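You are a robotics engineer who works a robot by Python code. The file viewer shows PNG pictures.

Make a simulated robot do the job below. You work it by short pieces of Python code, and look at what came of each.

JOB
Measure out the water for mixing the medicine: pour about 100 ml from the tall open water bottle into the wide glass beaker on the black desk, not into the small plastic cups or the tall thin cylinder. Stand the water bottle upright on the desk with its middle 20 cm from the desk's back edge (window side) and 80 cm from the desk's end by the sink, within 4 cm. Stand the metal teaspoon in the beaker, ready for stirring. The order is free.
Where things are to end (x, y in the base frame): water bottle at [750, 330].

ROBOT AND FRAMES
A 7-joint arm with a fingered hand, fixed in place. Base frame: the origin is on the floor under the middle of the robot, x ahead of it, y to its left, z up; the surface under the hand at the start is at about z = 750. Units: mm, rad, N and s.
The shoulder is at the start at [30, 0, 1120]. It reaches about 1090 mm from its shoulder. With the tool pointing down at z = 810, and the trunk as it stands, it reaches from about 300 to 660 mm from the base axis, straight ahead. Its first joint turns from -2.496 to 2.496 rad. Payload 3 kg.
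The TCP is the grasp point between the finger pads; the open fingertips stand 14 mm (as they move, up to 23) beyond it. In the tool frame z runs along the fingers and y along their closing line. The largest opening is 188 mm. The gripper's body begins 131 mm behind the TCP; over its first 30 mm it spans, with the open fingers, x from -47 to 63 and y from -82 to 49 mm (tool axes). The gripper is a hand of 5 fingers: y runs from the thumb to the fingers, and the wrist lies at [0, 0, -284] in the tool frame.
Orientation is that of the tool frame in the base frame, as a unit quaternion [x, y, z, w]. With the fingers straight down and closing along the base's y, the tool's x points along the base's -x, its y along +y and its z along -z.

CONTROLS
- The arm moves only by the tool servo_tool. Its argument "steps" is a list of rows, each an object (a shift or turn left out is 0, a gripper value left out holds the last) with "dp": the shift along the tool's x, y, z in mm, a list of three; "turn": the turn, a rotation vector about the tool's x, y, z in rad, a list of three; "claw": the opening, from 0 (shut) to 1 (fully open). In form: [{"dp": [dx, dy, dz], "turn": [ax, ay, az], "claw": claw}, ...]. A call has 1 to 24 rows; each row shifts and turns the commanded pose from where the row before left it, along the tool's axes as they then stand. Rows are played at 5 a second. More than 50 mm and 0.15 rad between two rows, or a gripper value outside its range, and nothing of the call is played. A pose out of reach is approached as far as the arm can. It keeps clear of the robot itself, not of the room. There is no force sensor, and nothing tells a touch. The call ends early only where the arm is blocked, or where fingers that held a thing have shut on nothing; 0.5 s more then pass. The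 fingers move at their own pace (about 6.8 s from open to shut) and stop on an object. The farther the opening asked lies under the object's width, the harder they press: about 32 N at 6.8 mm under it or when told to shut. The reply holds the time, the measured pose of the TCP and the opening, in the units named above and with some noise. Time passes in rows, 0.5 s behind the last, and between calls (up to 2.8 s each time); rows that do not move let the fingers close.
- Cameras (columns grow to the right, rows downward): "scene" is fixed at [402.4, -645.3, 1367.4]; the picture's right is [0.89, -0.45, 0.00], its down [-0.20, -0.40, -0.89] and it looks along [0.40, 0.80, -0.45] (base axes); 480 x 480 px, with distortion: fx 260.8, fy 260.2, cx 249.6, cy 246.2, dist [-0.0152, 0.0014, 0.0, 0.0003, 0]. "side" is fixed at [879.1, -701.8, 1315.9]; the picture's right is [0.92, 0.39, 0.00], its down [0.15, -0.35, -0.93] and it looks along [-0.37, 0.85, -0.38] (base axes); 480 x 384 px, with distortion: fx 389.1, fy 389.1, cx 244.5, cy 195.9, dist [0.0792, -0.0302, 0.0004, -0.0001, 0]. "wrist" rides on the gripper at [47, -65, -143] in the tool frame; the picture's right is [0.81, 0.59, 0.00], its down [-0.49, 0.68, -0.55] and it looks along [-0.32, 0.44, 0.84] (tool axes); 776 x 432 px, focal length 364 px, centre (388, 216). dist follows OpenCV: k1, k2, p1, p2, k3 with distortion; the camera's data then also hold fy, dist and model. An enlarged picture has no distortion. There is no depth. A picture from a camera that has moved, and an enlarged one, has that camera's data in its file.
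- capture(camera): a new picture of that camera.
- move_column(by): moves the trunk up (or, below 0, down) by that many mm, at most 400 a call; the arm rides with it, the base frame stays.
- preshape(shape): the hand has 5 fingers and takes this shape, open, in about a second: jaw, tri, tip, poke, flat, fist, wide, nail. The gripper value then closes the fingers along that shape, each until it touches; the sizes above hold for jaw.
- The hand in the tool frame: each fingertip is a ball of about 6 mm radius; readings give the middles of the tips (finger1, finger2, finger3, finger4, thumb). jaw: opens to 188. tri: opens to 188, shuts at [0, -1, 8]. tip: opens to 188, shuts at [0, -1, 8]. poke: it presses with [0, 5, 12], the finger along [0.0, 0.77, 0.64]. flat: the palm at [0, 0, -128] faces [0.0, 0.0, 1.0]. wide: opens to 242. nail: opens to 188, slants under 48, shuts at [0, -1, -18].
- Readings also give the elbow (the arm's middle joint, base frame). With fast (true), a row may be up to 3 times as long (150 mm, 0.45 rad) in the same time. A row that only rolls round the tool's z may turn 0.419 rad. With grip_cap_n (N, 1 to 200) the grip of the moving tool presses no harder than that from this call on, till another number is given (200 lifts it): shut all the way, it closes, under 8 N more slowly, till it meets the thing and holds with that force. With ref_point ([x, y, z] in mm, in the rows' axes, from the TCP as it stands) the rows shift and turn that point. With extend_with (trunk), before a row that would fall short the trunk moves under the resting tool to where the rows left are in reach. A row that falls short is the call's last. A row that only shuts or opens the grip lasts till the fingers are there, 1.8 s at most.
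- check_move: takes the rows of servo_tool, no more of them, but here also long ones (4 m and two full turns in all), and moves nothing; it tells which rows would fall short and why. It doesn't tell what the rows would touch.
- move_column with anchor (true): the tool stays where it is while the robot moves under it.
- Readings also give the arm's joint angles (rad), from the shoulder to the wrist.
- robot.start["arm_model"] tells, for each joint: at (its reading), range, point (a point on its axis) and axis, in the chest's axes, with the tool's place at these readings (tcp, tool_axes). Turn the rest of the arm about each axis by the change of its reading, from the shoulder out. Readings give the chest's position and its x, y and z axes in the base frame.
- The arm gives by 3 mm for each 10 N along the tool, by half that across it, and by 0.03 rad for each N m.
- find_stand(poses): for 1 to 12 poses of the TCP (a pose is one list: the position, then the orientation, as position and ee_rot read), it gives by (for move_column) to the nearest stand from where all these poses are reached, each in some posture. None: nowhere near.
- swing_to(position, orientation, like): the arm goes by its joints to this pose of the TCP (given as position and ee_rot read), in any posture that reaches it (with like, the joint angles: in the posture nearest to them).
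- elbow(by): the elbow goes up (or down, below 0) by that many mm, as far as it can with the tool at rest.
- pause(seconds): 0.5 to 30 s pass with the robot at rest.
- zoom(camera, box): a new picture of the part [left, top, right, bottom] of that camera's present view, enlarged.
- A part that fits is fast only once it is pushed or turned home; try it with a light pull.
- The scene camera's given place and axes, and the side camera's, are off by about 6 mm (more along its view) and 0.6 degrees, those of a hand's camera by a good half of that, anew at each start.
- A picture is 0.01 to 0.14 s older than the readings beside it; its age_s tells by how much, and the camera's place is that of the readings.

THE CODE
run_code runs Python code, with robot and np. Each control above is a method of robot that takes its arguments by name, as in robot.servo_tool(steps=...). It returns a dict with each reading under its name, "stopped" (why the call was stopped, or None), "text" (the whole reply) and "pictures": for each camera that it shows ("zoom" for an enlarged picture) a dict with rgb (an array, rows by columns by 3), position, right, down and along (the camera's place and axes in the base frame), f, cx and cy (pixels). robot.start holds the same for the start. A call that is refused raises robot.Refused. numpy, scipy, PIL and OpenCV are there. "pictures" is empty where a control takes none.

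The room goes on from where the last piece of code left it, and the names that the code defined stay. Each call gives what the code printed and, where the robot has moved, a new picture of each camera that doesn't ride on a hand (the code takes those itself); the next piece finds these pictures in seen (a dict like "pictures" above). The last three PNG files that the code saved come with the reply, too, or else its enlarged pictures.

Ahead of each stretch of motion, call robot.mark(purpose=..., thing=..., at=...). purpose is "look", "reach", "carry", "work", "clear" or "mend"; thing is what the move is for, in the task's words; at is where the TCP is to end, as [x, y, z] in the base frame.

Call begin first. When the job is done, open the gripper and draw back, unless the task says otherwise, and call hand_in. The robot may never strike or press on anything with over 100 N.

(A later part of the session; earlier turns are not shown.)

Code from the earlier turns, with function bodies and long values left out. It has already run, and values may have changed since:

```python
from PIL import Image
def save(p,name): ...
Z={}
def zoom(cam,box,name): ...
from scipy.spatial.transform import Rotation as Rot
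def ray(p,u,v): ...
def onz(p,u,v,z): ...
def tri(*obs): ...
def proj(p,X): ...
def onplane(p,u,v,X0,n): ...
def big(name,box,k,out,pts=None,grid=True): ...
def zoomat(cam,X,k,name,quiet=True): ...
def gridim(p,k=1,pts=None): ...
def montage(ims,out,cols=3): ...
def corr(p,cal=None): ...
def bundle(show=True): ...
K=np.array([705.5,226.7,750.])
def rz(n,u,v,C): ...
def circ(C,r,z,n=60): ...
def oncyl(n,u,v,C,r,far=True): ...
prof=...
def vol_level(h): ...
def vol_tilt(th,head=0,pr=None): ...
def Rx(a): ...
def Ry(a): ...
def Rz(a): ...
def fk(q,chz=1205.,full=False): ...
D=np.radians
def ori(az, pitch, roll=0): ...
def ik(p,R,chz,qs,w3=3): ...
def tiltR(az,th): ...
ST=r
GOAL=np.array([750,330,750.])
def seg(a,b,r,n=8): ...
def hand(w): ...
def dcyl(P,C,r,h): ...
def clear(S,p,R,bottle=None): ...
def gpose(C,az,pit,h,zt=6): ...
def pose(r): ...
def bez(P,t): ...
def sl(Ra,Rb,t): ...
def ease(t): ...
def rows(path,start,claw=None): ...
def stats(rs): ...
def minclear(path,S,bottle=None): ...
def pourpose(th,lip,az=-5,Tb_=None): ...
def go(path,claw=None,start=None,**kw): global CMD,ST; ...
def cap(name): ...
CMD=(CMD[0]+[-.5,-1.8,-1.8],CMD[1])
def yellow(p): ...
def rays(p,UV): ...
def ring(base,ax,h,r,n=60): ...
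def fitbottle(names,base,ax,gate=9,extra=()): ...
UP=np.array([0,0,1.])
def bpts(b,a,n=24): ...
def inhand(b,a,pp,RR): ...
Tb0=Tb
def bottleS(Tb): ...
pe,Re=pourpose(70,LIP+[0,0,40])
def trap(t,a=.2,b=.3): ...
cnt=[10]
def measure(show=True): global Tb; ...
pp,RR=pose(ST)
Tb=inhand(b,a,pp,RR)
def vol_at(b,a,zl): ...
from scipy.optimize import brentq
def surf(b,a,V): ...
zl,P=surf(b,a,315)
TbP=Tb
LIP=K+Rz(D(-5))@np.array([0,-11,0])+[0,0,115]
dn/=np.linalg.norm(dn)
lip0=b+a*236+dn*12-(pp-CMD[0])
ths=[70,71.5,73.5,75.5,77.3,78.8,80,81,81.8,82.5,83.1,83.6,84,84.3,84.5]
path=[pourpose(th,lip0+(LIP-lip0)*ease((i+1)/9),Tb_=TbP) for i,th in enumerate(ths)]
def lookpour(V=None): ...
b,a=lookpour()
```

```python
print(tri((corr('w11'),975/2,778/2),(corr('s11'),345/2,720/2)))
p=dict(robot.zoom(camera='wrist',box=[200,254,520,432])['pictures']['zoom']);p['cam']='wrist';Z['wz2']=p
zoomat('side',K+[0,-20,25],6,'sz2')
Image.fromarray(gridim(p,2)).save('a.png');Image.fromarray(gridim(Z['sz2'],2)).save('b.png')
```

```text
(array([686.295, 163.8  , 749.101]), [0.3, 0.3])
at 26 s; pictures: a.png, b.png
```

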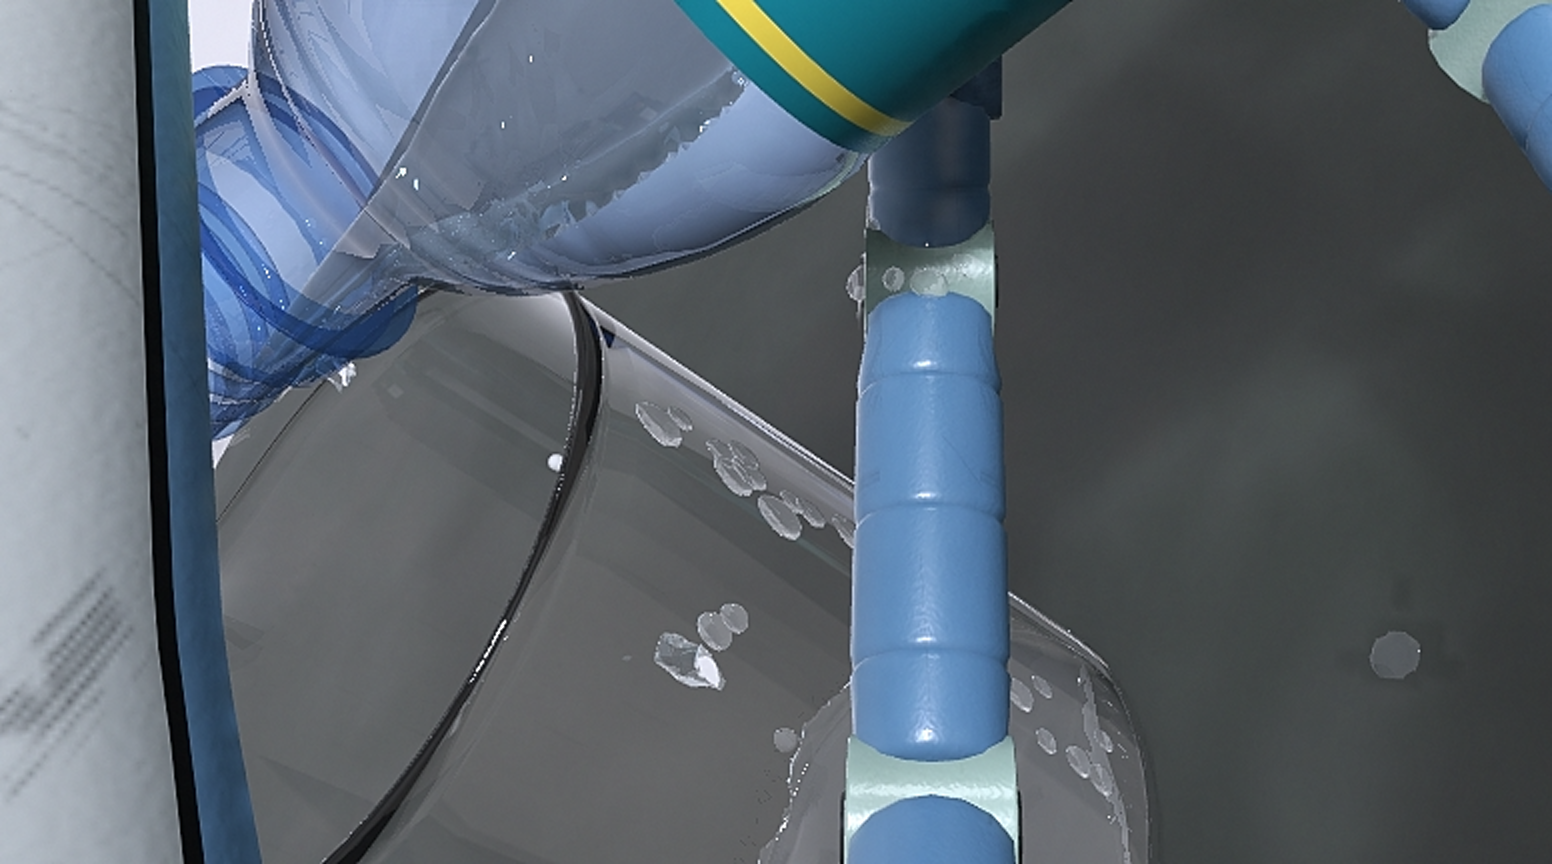

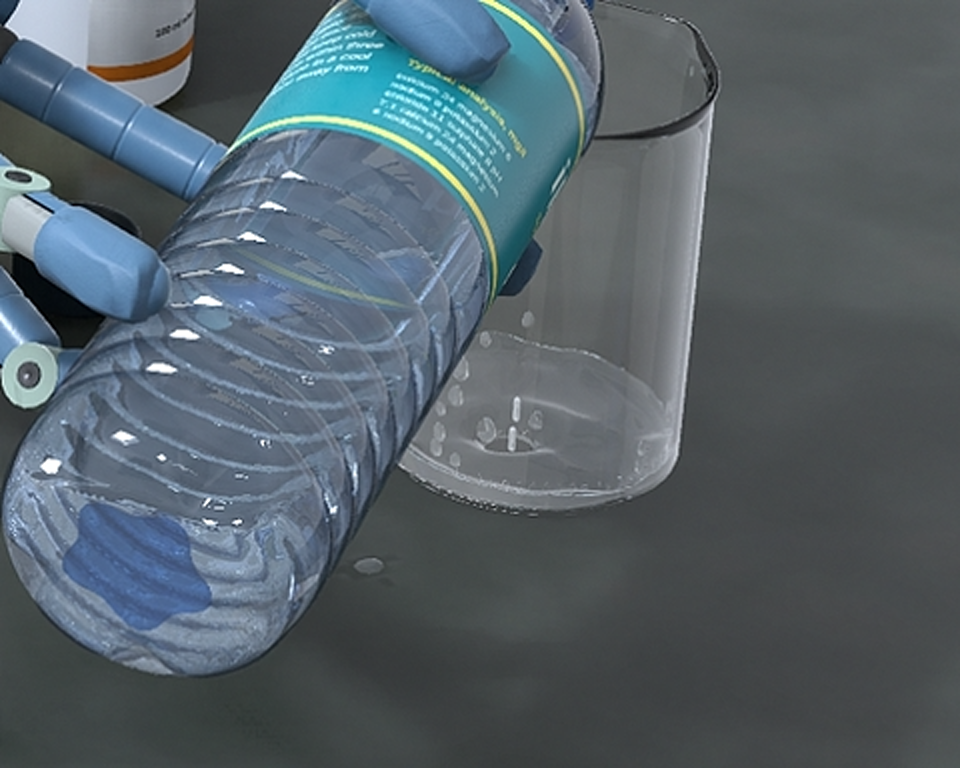

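```python
LIP1=LIP.copy();LIP=K+Rz(D(-5))@np.array([1,1,0])+[0,0,114]
path=[pourpose(84.5+3.2*ease((i+1)/7),LIP1+(LIP-LIP1)*ease((i+1)/7),Tb_=TbP) for i in range(7)]
r=go(path,0)
ims=[];T=[]
for k in range(2):
    rr=robot.zoom(camera='side',box=[286,214,366,278]);p=dict(rr['pictures']['zoom']);p['cam']='side';Z[f'p{k}']=p;print(rr.get('clock'),rr['text'])
    ims.append(gridim(p,2,proj(corr(p),np.vstack([circ(K,32.5,750+.302*v,40) for v in (100,)]))))
    if k==0: cap('w12')
montage(ims,'b.png');Image.fromarray(gridim(Z['w12'],2,proj(corr('w12'),circ(K,32.5,780.2,40)))).save('a.png')
pp,RR=pose(ST);b,a,*_=fitbottle(['w12'],pp+RR@TbP[0],RR@TbP[1][:,2]);th=np.arccos(a[2]);print(np.degrees(th),vol_tilt(th))
for v in (0,25,50,75,100,125):
    uv=proj(corr('p1'),circ(K,32.5,750+.302*v,400))*2;print(v,uv[uv[:,1].argmax()],uv[uv[:,1].argmin()],uv[uv[:,0].argmax()])
```

```text
clock: 30.8
position: [704.5, 134.7, 868.5]
ee_rot: [-0.394, 0.59, -0.57, 0.414]
width: 54.9
shape: tri
fingertips: [[104.1, -34.8, 5.0], [17.7, 25.9, 5.8], [-15.0, 21.8, 5.1], [-103.0, -34.3, 4.3], [-0.2, -32.5, 6.0]]
joint angles: [-0.244, 0.541, -0.33, 0.326, -1.883, 0.508, -0.187]
elbow: [338.2, 222.0, 1062.0]
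joints allow a turn about the tool's z of: [3.491, -2.793]
trunk travel left (down, up): [-129.0, 361.0]
chest position: [-0.1, 0.0, 1104.3]
chest axes: [[1.0, 0.0, -0.0001], [0.0, 1.0, 0.0], [0.0001, 0.0, 1.0]]
stopped None | err [-0.609 -0.737  0.088] [ 0.002 -0.004 -0.   ]
None 6.02 times; it has an f, cx and cy of its own
None 6.02 times; it has an f, cx and cy of its own
88.19805504930042 177.94695425931516
0 [464.906 622.813] [414.69 471.25] [585.556 560.474]
25 [467.411 593.363] [416.925 443.027] [588.332 531.516]
50 [469.93  563.749] [419.173 414.656] [591.123 502.4  ]
75 [472.463 533.97 ] [421.432 386.136] [593.93  473.126]
100 [475.011 504.024] [423.703 357.465] [596.752 443.691]
125 [477.573 473.911] [425.986 328.643] [599.589 414.096]
at 33 s; pictures: scene, side, b.png, a.png
```

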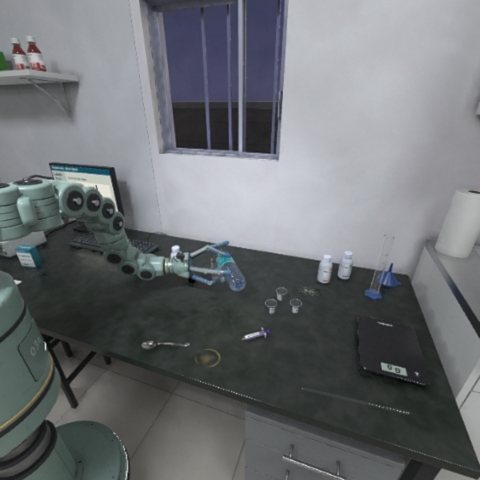

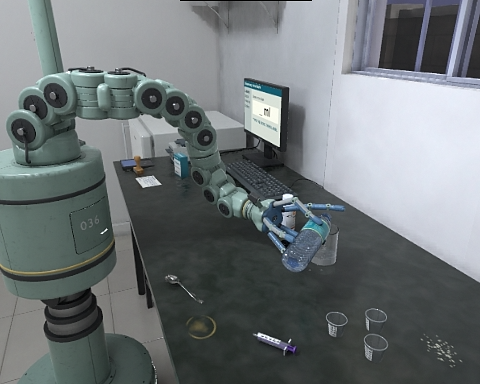

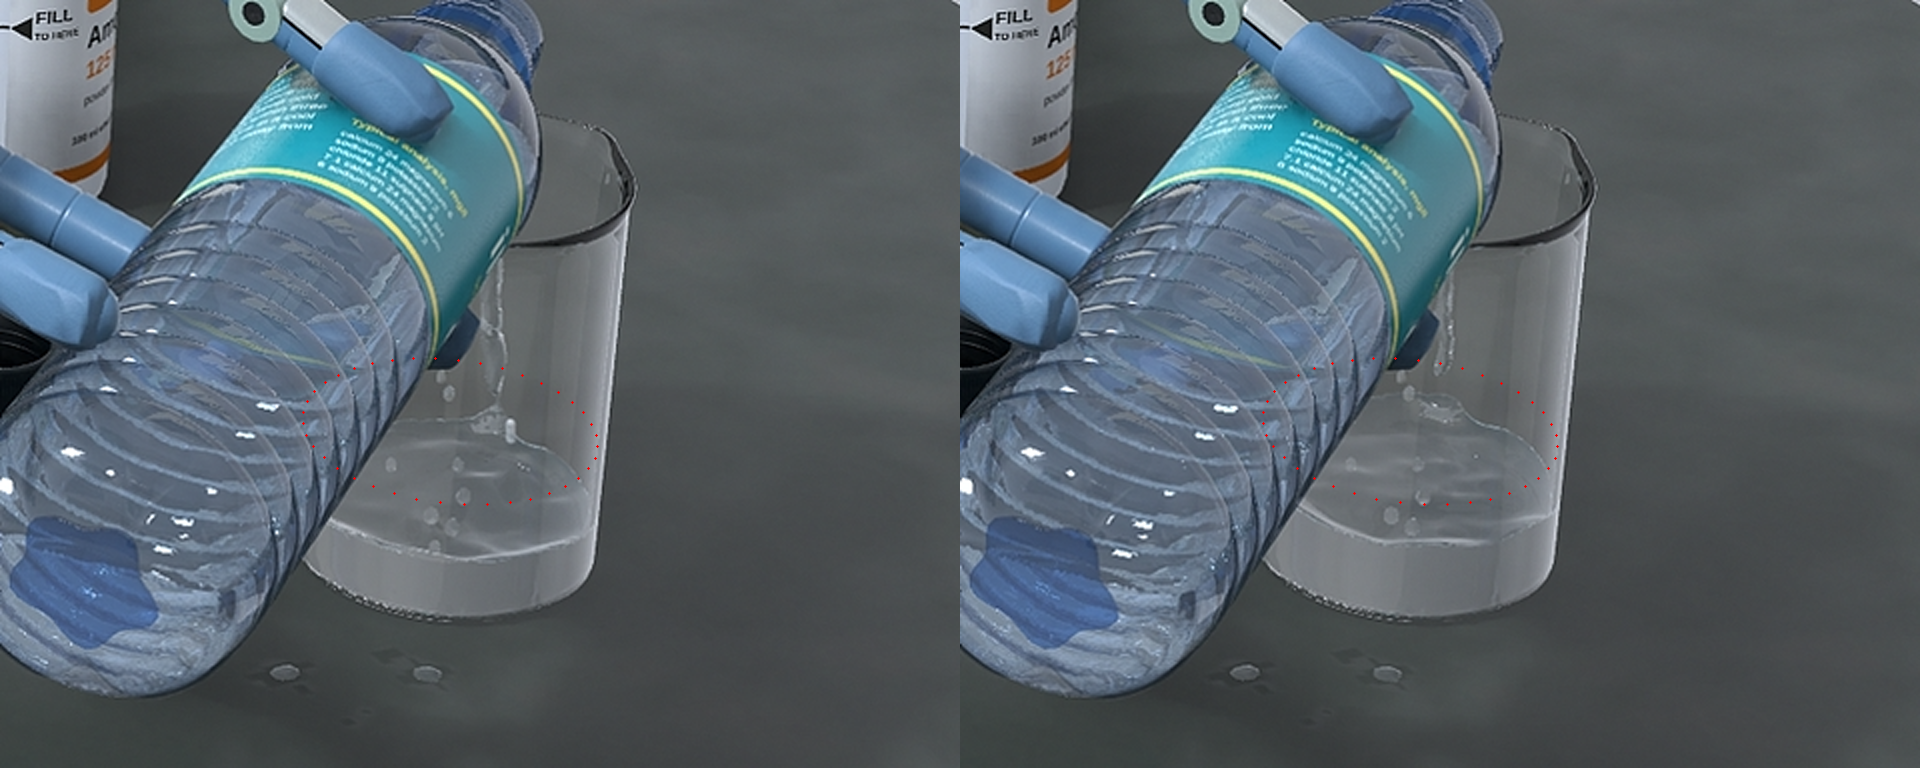

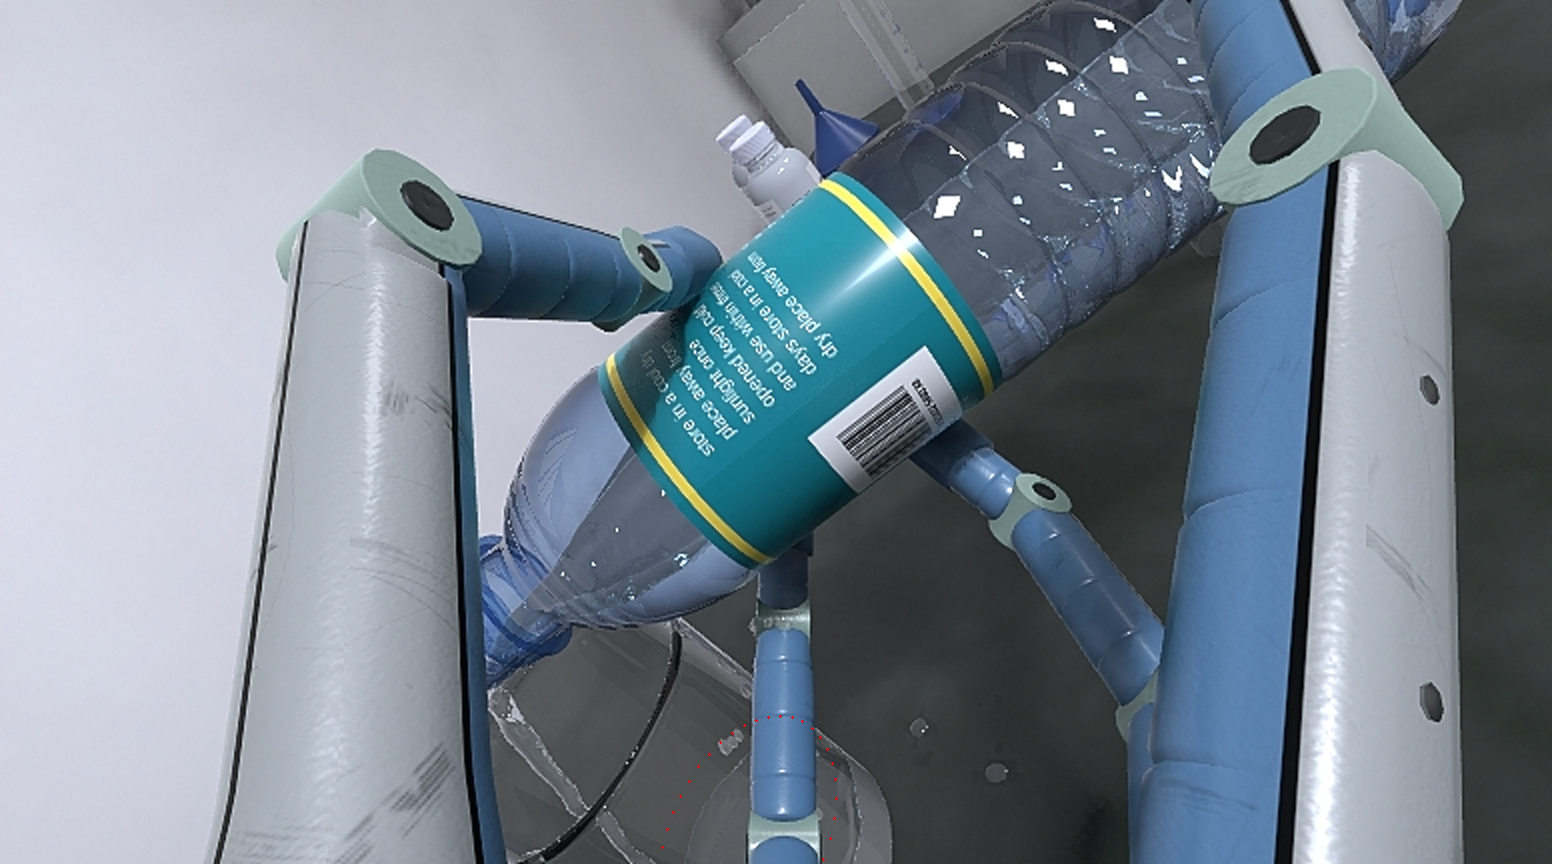

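```python
def level(name):
    p=dict(robot.zoom(camera='side',box=[286,214,366,278])['pictures']['zoom']);p['cam']='side';Z[name]=p
    return gridim(p,2,proj(corr(p),circ(K,32.5,780.2,40)))
ims=[level('p2'),level('p3')]
ths=[86.5,84.5,82,79,76,73,71,70]
path=[pourpose(th,LIP+np.array([0,0,40])*ease((i+1)/8),Tb_=TbP) for i,th in enumerate(ths)]
r=go(path,0)
ims=[ims[1],level('p4')]
montage(ims,'b.png')
```

```text
clock: 39.1
position: [705.5, 138.9, 882.2]
ee_rot: [-0.322, 0.664, -0.478, 0.476]
width: 54.8
shape: tri
fingertips: [[104.1, -34.8, 5.0], [17.7, 25.9, 5.8], [-15.0, 21.8, 5.1], [-103.0, -34.3, 4.3], [-0.2, -32.5, 6.0]]
joint angles: [-0.192, 0.497, -0.398, 0.347, -1.782, 0.457, 0.112]
elbow: [332.5, 224.8, 1099.4]
joints allow a turn about the tool's z of: [3.142, -3.142]
trunk travel left (down, up): [-129.0, 361.0]
chest position: [0.0, 0.1, 1104.3]
chest axes: [[1.0, 0.0, -0.0002], [0.0, 1.0, -0.0001], [0.0002, 0.0001, 1.0]]
stopped None | err [0.128 0.463 1.953] [-0.004  0.001  0.003]
at 39 s; pictures: scene, side, b.png
```

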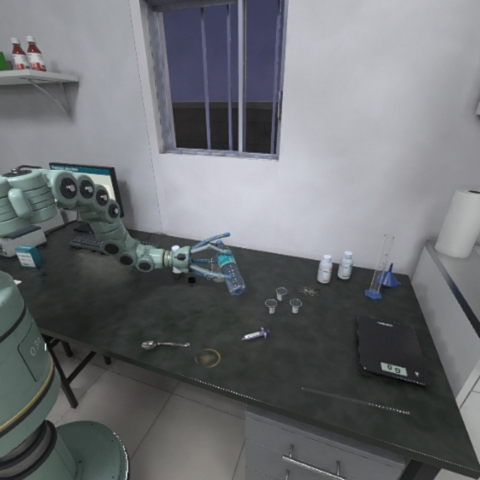

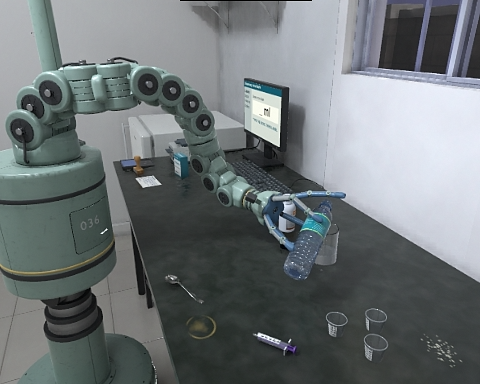

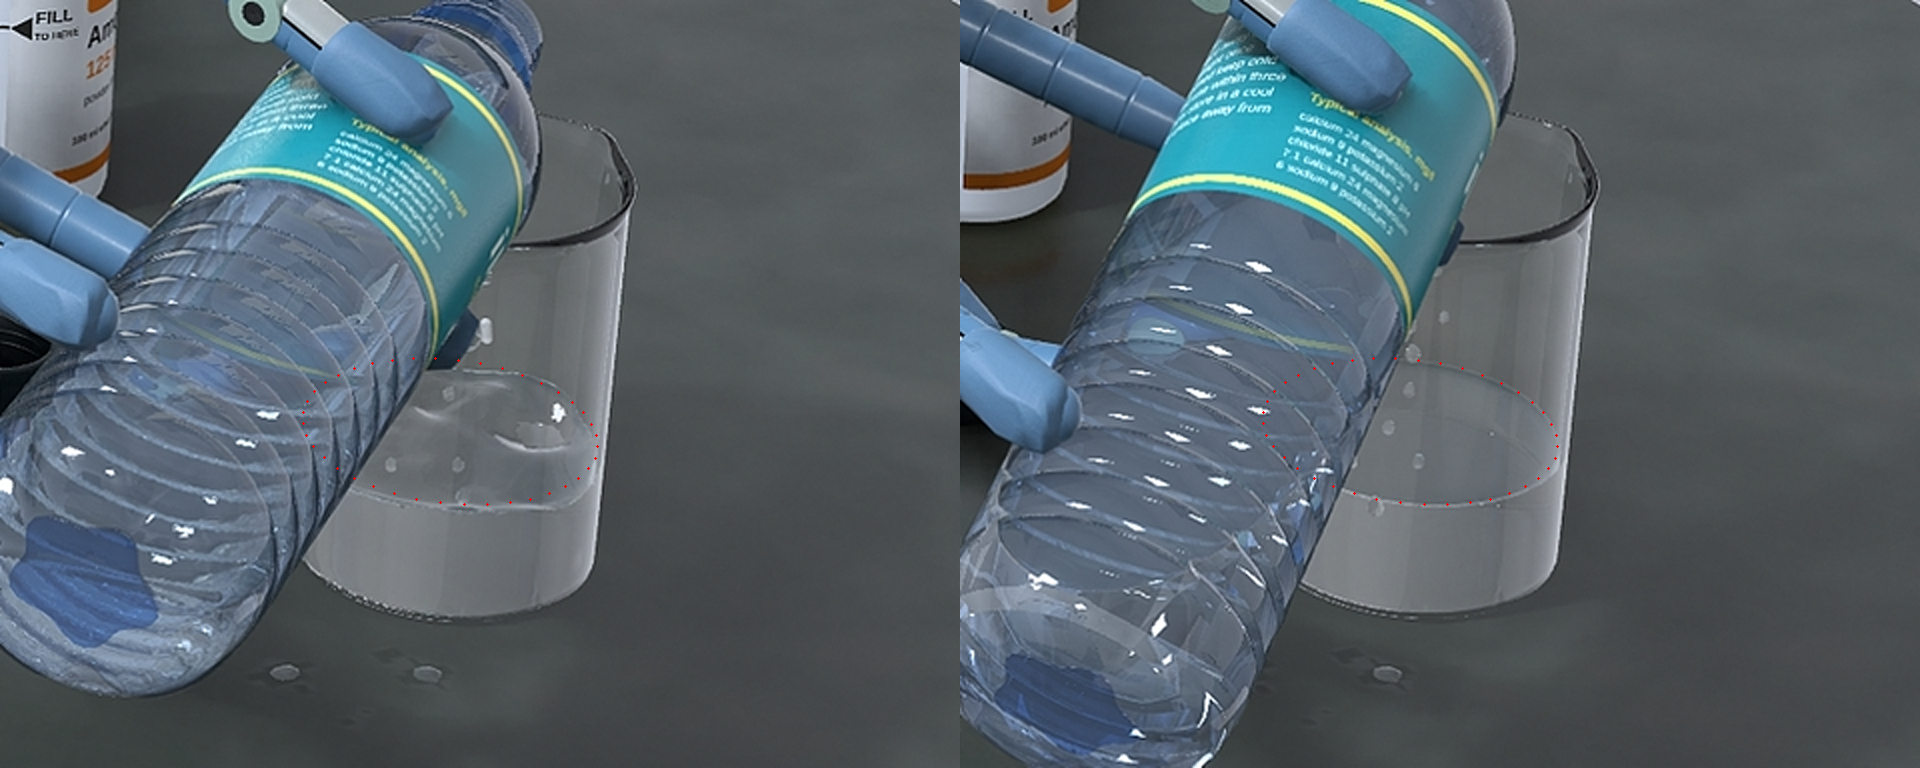

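```python
def finger(ang,r,zt,inc):
    j2=np.array([r+35*np.sin(inc),zt-35*np.cos(inc)]);b=np.array([38.5,-133]);d=min(np.linalg.norm(j2-b),121.4);u=(j2-b)/np.linalg.norm(j2-b)
    a=(72**2-49.5**2+d*d)/(2*d);j1=b+u*a+np.array([u[1],-u[0]])*np.sqrt(max(72**2-a*a,0))
    e=np.array([np.cos(D(ang)),np.sin(D(ang))]);P=[np.r_[e*x[0],x[1]] for x in (b,j1,j2,(r,zt))];S=[]
    for i in range(3): S+=seg(P[i],P[i+1],9 if i<2 else 8)
    return S
def hand2(w,splay=True):
    r=w/2+6;S=[]
    for ang in (54,126,270): S+=finger(ang,r,8,D(np.interp(r,[6,33,100],[35,22,-6])))
    for ang in (-18,198): S+=finger(ang,145,-19,D(-43)) if splay else finger(ang,109,5,D(-12))
    S+=[np.r_[0,0,-160,48],np.r_[0,0,-215,35],np.r_[0,0,-260,50],np.r_[0,0,-284,55],np.r_[49,-68,-152,26]]
    return np.array(S)
def arcpath(ctrl,N,Rf,a=.2,b=.3):
    tt=np.linspace(0,1,400);PP=np.array([bez(ctrl,t) for t in tt]);ss=np.r_[0,np.cumsum(np.linalg.norm(np.diff(PP,axis=0),axis=1))]
    return [(bez(ctrl,np.interp(trap((i+1)/N,a,b)*ss[-1],ss,tt)),Rf((i+1)/N)) for i in range(N)]
def standpose(C,Tb_,az=0):
    R=Rz(D(az))@Tb_[1].T;return C-R@Tb_[0],R
pp,RR=pose(ST);cap('w13');b,a,*_=fitbottle(['w13'],pp+RR@TbP[0],RR@TbP[1][:,2]);Tb=inhand(b,a,pp,RR);print(RR.T@(b+a*144-pp),RR.T@a)
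pe,Re=standpose(GOAL+[0,0,18],Tb);p0,Ra=CMD
path=arcpath([p0,p0+[0,-5,120],[715,170,1075],pe+[0,10,190],pe+[0,5,140],pe],24,lambda t:sl(Ra,Re,trap(np.clip(t/.72,0,1),.2,.35)))
print(stats(rows(path,CMD)),minclear(path,bottleS(Tb)),minclear(path,hand2(55,False)))
print(robot.check_move(steps=rows(path,CMD))['text'])
print(clear(hand2(100),*standpose(GOAL,Tb),GOAL))
```

```text
[ 1.615 -3.706 -6.354] [-0.965 -0.003 -0.263]
(24, np.float64(24.3), np.float64(0.098)) {'desk': 18.0, 'med': 134.4, 'cap': 131.3, 'beaker': 28.4, 'kbd': 338.4, 'wall': 157.9} {'desk': 52.7, 'med': 47.3, 'cap': 91.2, 'beaker': 1.6, 'kbd': 232.1, 'wall': 143.0}
every row is in reach
fingertips at the last pose, as now bent (base frame): [[735.0, 300.0, 811.0], [758.0, 359.0, 893.0], [767.0, 355.0, 925.0], [789.0, 301.0, 1011.0], [763.0, 301.0, 911.0]]
{'desk': 8.0, 'med': 30.5, 'cap': 78.5, 'beaker': 17.9, 'kbd': 219.3, 'wall': 128.4, 'bottle': 11.2}
at 39 s; pictures: scene, side
```

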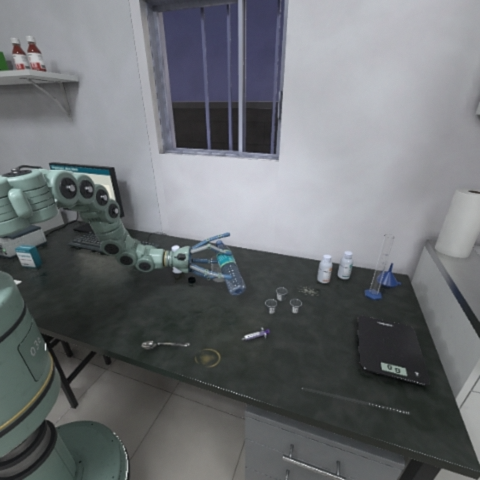

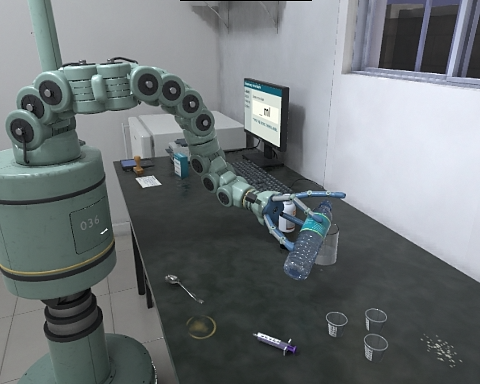

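```python
S=hand2(55,False)
print(clear(S,*CMD)['beaker'],[clear(S,*x)['beaker'] for x in path])
print(clear(S,*pourpose(87.7,LIP,Tb_=TbP)))
path=arcpath([p0,p0+[0,-15,130],[715,160,1085],pe+[0,15,195],pe+[0,5,140],pe],24,lambda t:sl(Ra,Re,trap(np.clip((t-.04)/.72,0,1),.25,.35)))
print(stats(rows(path,CMD)),minclear(path,bottleS(Tb)),[clear(S,*x)['beaker'] for x in path])
```

```text
-1.3 [1.6, 10.8, 27.7, 52.0, 61.1, 75.2, 92.2, 110.6, 128.6, 120.6, 115.0, 113.4, 110.8, 102.4, 88.3, 71.8, 55.2, 42.4, 35.1, 32.0, 30.9, 30.6, 30.4, 30.4]
{'desk': 52.2, 'med': 96.4, 'cap': 64.6, 'beaker': 7.3, 'kbd': 247.6, 'wall': 253.5}
(24, np.float64(25.1), np.float64(0.101)) {'desk': 18.0, 'med': 134.5, 'cap': 131.3, 'beaker': 28.1, 'kbd': 338.4, 'wall': 157.8} [1.0, 8.6, 23.1, 45.2, 68.3, 81.3, 96.8, 114.1, 132.0, 140.6, 131.9, 125.7, 120.4, 109.9, 93.3, 74.9, 57.1, 43.7, 35.6, 32.1, 30.9, 30.6, 30.4, 30.4]
at 39 s; pictures: none, as the robot has not moved
```

```python
path=arcpath([p0,p0+[-5,-35,125],[715,165,1085],pe+[0,15,195],pe+[0,5,140],pe],24,lambda t:sl(Ra,Re,trap(np.clip((t-.04)/.72,0,1),.25,.35)))
print(stats(rows(path,CMD)),minclear(path,bottleS(Tb)),[clear(S,*x)['beaker'] for x in path][:4])
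robot.mark(purpose='carry',thing='water bottle',at=[float(x) for x in standpose(GOAL,Tb)[0]])
r=go(path,0)
b,a=measure()
Image.fromarray(level('p5')).save('c.png')
```

```text
(24, np.float64(25.4), np.float64(0.101)) {'desk': 18.0, 'med': 134.5, 'cap': 131.3, 'beaker': 28.2, 'kbd': 338.4, 'wall': 157.8} [1.2, 8.9, 23.6, 45.7]
clock: 44.2
position: [757.9, 334.3, 913.7]
ee_rot: [-0.003, 0.796, -0.004, 0.606]
width: 54.6
shape: tri
fingertips: [[104.1, -34.8, 5.0], [17.7, 25.9, 5.8], [-15.0, 21.8, 5.1], [-103.0, -34.3, 4.3], [-0.2, -32.5, 6.0]]
joint angles: [-0.089, 0.492, -0.464, 0.22, -1.754, 0.316, 0.817]
elbow: [344.1, 231.2, 1139.0]
joints allow a turn about the tool's z of: [2.443, -4.014]
trunk travel left (down, up): [-129.0, 361.0]
chest position: [0.0, 0.1, 1104.5]
chest axes: [[1.0, 0.0, -0.0002], [0.0, 1.0, -0.0001], [0.0002, 0.0001, 1.0]]
stopped None | err [1.345 0.594 1.826] [-0.007  0.003 -0.   ]
wrist only [749.556 326.358 768.593] [-0.002  0.013  1.   ] 0.747385944653676 [0.43, [400]]
all [749.632 326.71  768.602] [-0.001  0.012  1.   ] tilt 0.7102054599391394 [0.42, [400, 148, 141]] lip [ 748.557  341.596 1004.435]
in tool [ 3.36  -5.799 -7.783] [-0.964  0.002 -0.267]
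at 44 s; pictures: scene, side, a.png, b.png, c.png
```

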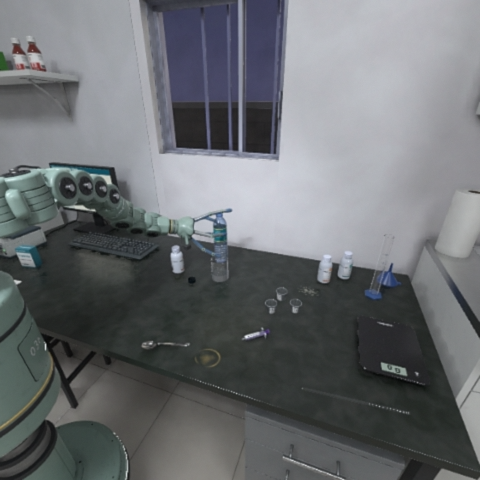

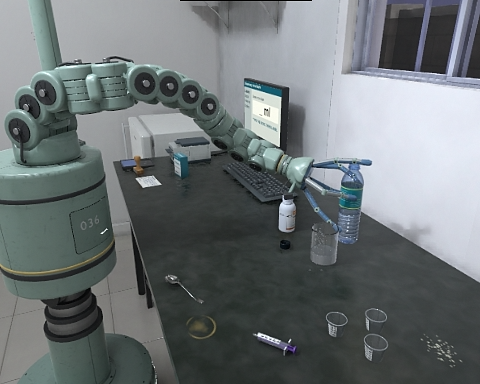

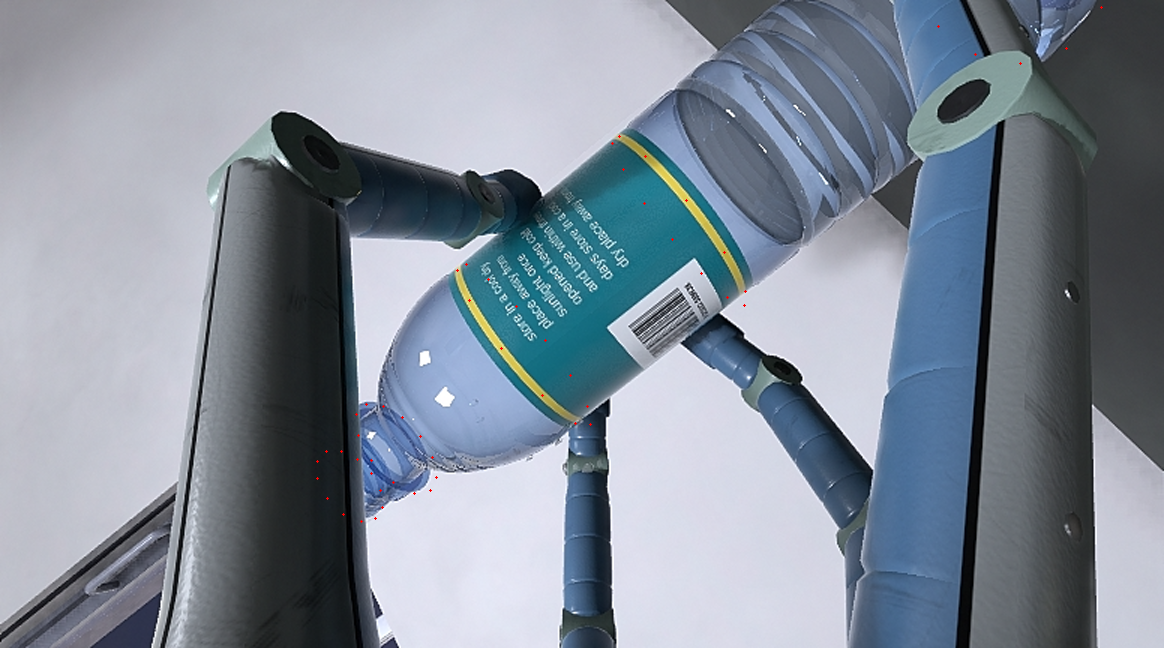

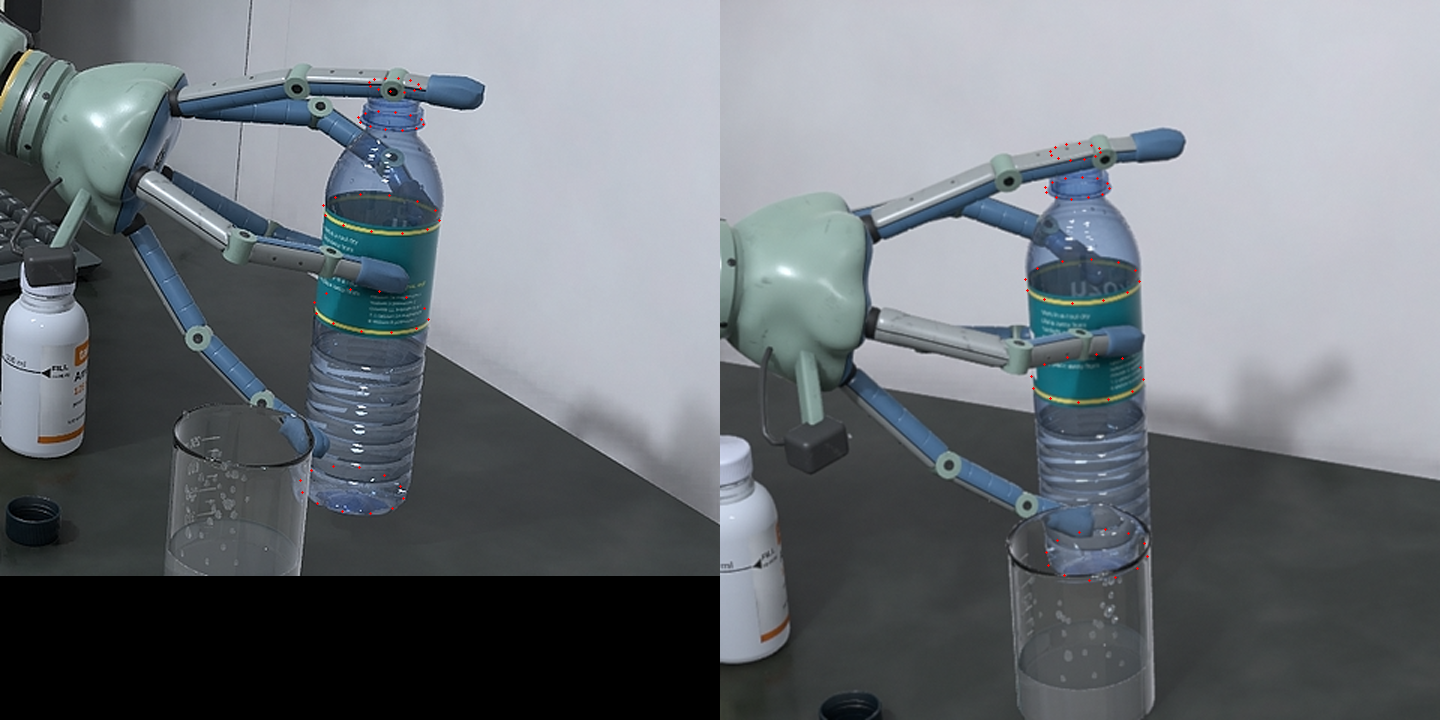

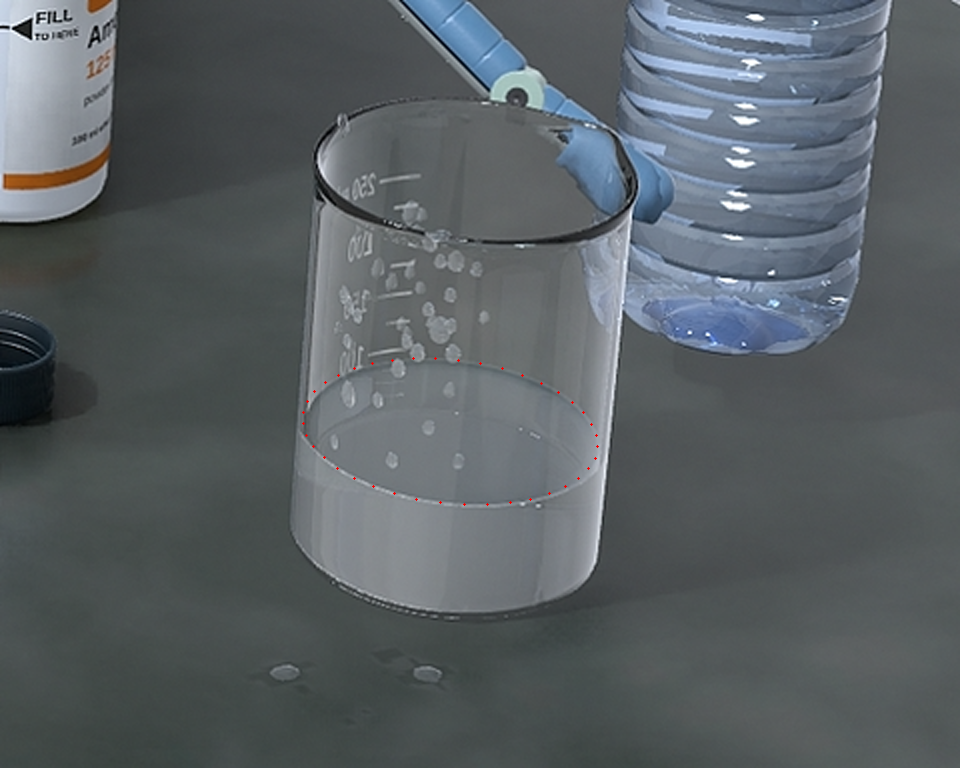

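```python
p0,Ra=CMD
Rc=Rot.from_rotvec(np.cross(a,UP)*.7).as_matrix()
pp,RR=pose(ST)
pe=p0+(GOAL+[0,0,-1]+Rc@(pp-b)-pp);Re=Rc@Ra
path=[(p0+(pe-p0)*ease(t),sl(Ra,Re,ease(t))) for t in np.arange(1,6)/5]
r=go(path,0)
b,a=measure()
```

```text
clock: 45.6
position: [759.0, 334.4, 894.3]
ee_rot: [0.001, 0.795, 0.001, 0.607]
width: 54.6
shape: tri
fingertips: [[104.1, -34.8, 5.0], [17.7, 25.9, 5.8], [-15.0, 21.8, 5.1], [-103.0, -34.3, 4.3], [-0.2, -32.5, 6.0]]
joint angles: [-0.073, 0.517, -0.461, 0.206, -1.805, 0.325, 0.813]
elbow: [347.7, 229.6, 1119.2]
joints allow a turn about the tool's z of: [2.618, -4.014]
trunk travel left (down, up): [-129.0, 361.0]
chest position: [-0.2, 0.0, 1104.5]
chest axes: [[1.0, 0.0, 0.0], [0.0, 1.0, 0.0], [0.0, 0.0, 1.0]]
stopped None | err [ 1.986 -1.34   1.972] [-0.003 -0.001 -0.   ]
wrist only [749.991 329.61  749.745] [-0.002 -0.001  1.   ] 0.16090090345945388 [0.44, [400]]
all [751.062 329.683 749.929] [-0.011  0.005  1.   ] tilt 0.7113513862904907 [0.49, [400, 141, 119]] lip [737.574 336.082 985.762]
in tool [ 2.874 -3.955 -9.116] [-0.962  0.008 -0.274]
at 46 s; pictures: scene, side, a.png, b.png
```

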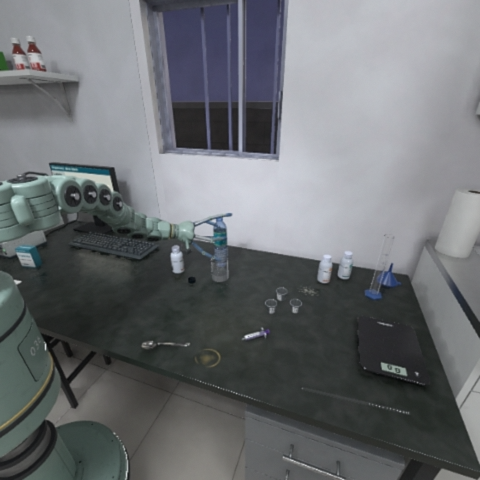

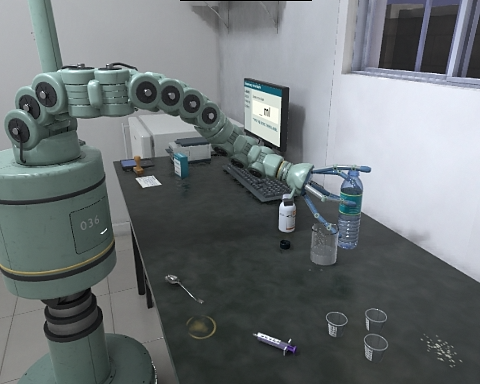

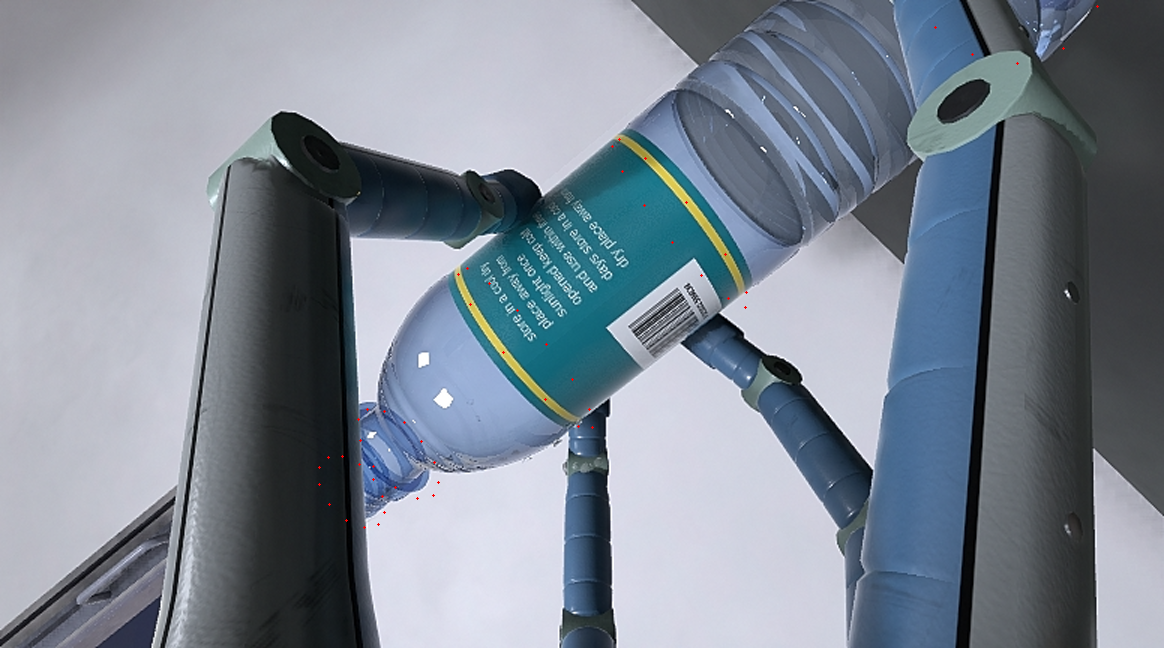

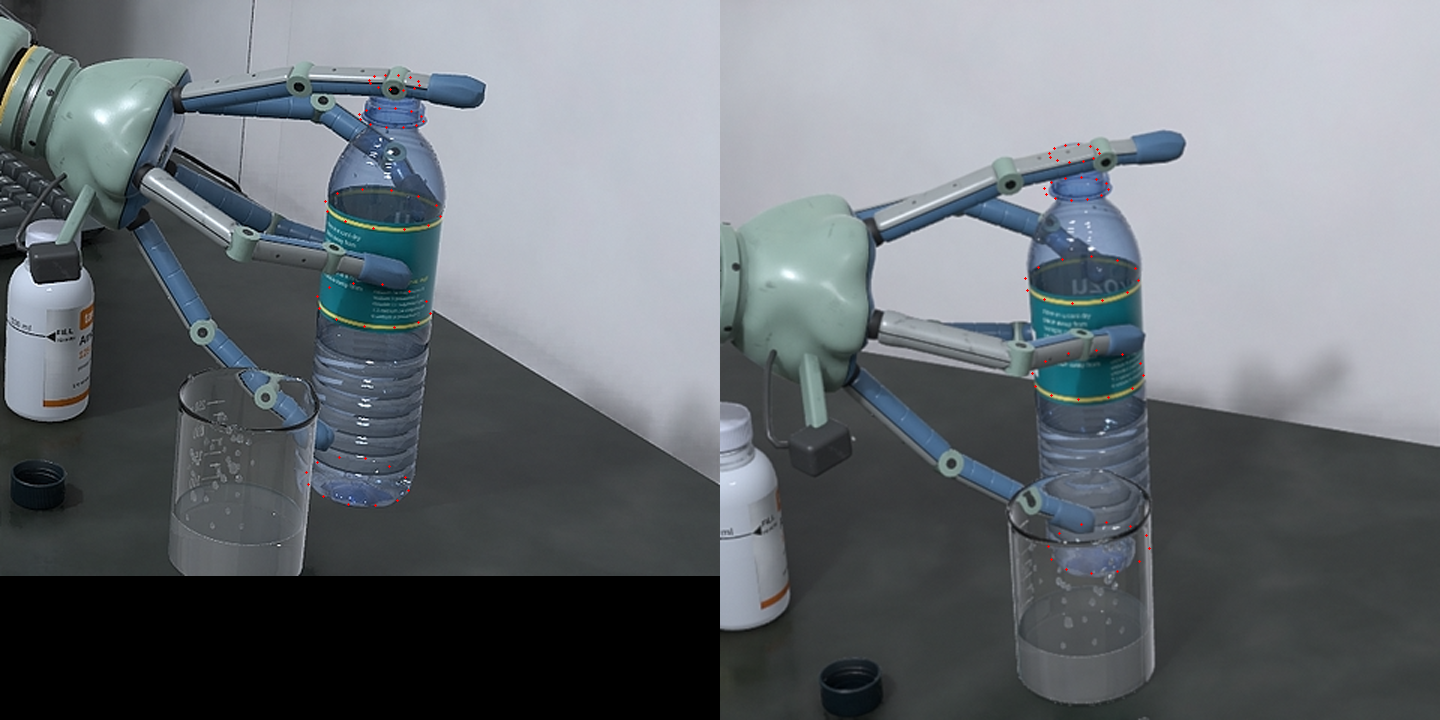

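```python
zoomat('side',[432,-40,755],9,'ss');zoomat('scene',[432,-40,755],8.5,'cs')
big('ss',(20,30,470,360),3,'a.png');big('cs',(10,160,470,320),3,'b.png')
print(tri((corr('s4'),92,99),(corr('c3'),98,244)))
```

```text
(array([366.023, -18.632, 760.827]), [0.5, 0.5])
at 46 s; pictures: a.png, b.png
```

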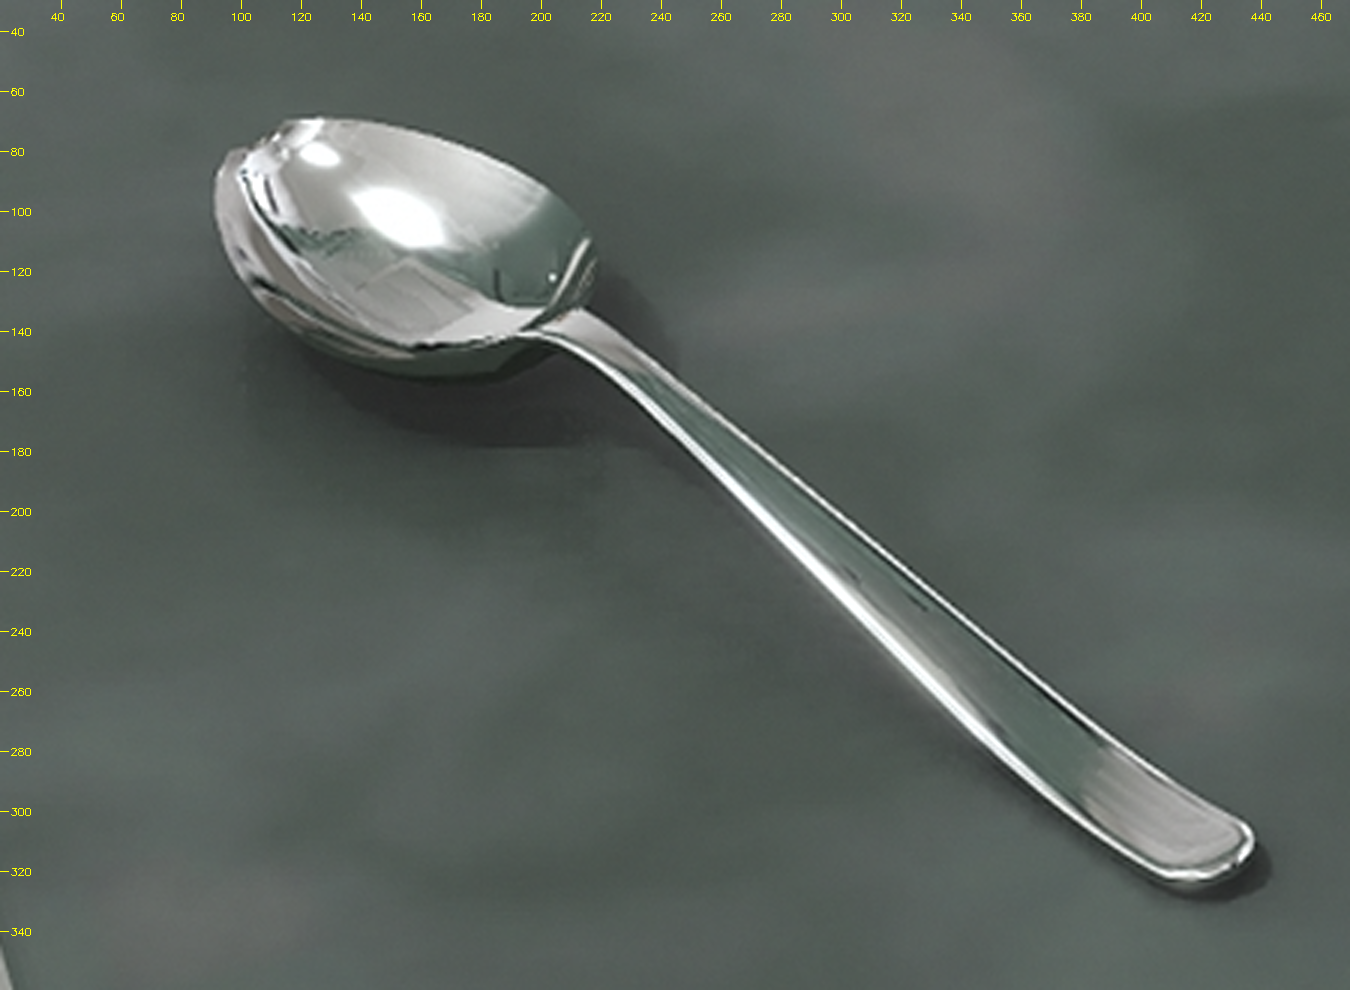

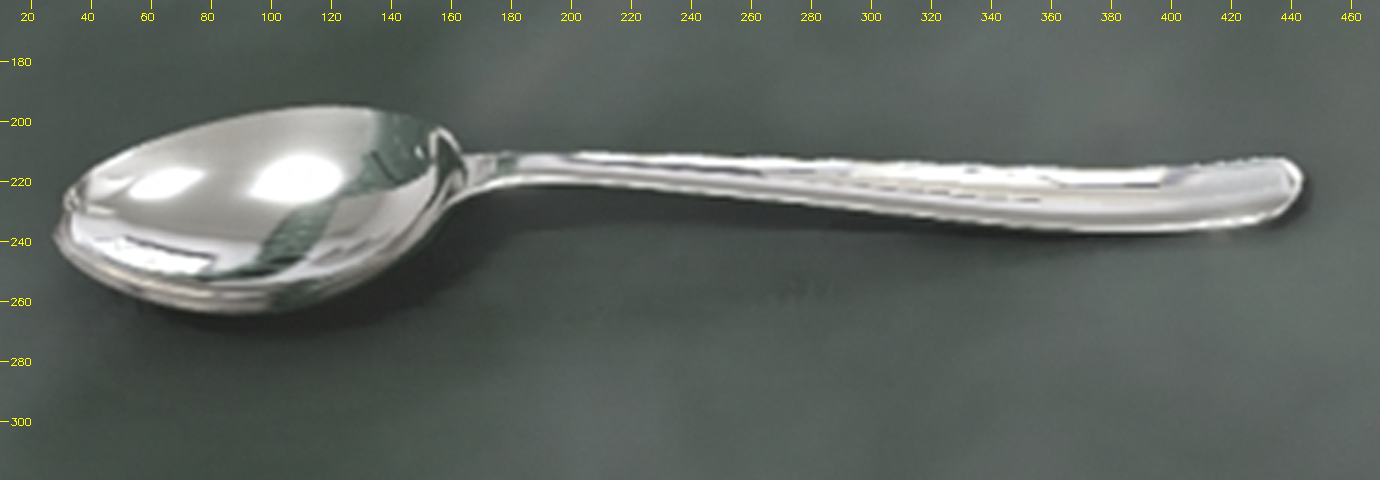

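```python
st,_=tri((corr('ss'),105,79),(corr('cs'),32,228));print(st,_)
sn,_=tri((corr('ss'),205,135),(corr('cs'),166,217));print(sn,_)
se,_=tri((corr('ss'),432,316),(corr('cs'),442,222));print(se,_)
su=(se-st)*[1,1,0];SL=np.linalg.norm(su);su/=SL;sv=np.cross(UP,su);print(SL,np.degrees(np.arctan2(su[1],su[0])),(sn-st)@sv)
for u,v1,v2 in [(180,210.5,221),(200,210,221),(240,211,224),(280,212.5,228.5),(320,214,233),(360,215.5,236.5),(390,216,237),(420,213.5,235.5)]:
    X=onplane(corr('cs'),u,(v1+v2)/2,st,sv);w=(onz(corr('cs'),u,v1,X[2])-onz(corr('cs'),u,v2,X[2]))@sv;print(round((X-st)@su,1),round(X[2],1),round(w,1))
for u,v1,v2 in [(220,137,149),(240,152,167),(280,184.5,206),(320,217,246),(360,252,284),(400,284,315)]:
    X=onplane(corr('ss'),u,(v1+v2)/2,st,sv);w=(onz(corr('ss'),u,v1,X[2])-onz(corr('ss'),u,v2,X[2]))@sv;print(round((X-st)@su,1),round(X[2],1),round(w,1))
```

```text
[367.691 -15.977 761.706] [0.9, 0.9]
[409.912 -32.164 763.785] [0.0, 0.0]
[496.625 -65.352 752.866] [0.6, 0.6]
138.06491934770233 -20.954182087280305 -0.01687737692496553
49.9 763.9 4.7
56.6 763.4 4.9
69.8 761.1 5.8
83.1 758.3 7.2
96.4 755.5 8.5
109.8 752.9 9.4
120.0 751.7 9.5
130.4 751.6 9.9
51.9 764.4 3.4
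60.5 763.3 4.2
77.3 760.2 5.9
93.8 756.9 7.9
109.9 753.7 8.6
125.8 752.2 8.2
at 46 s; pictures: none, as the robot has not moved
```

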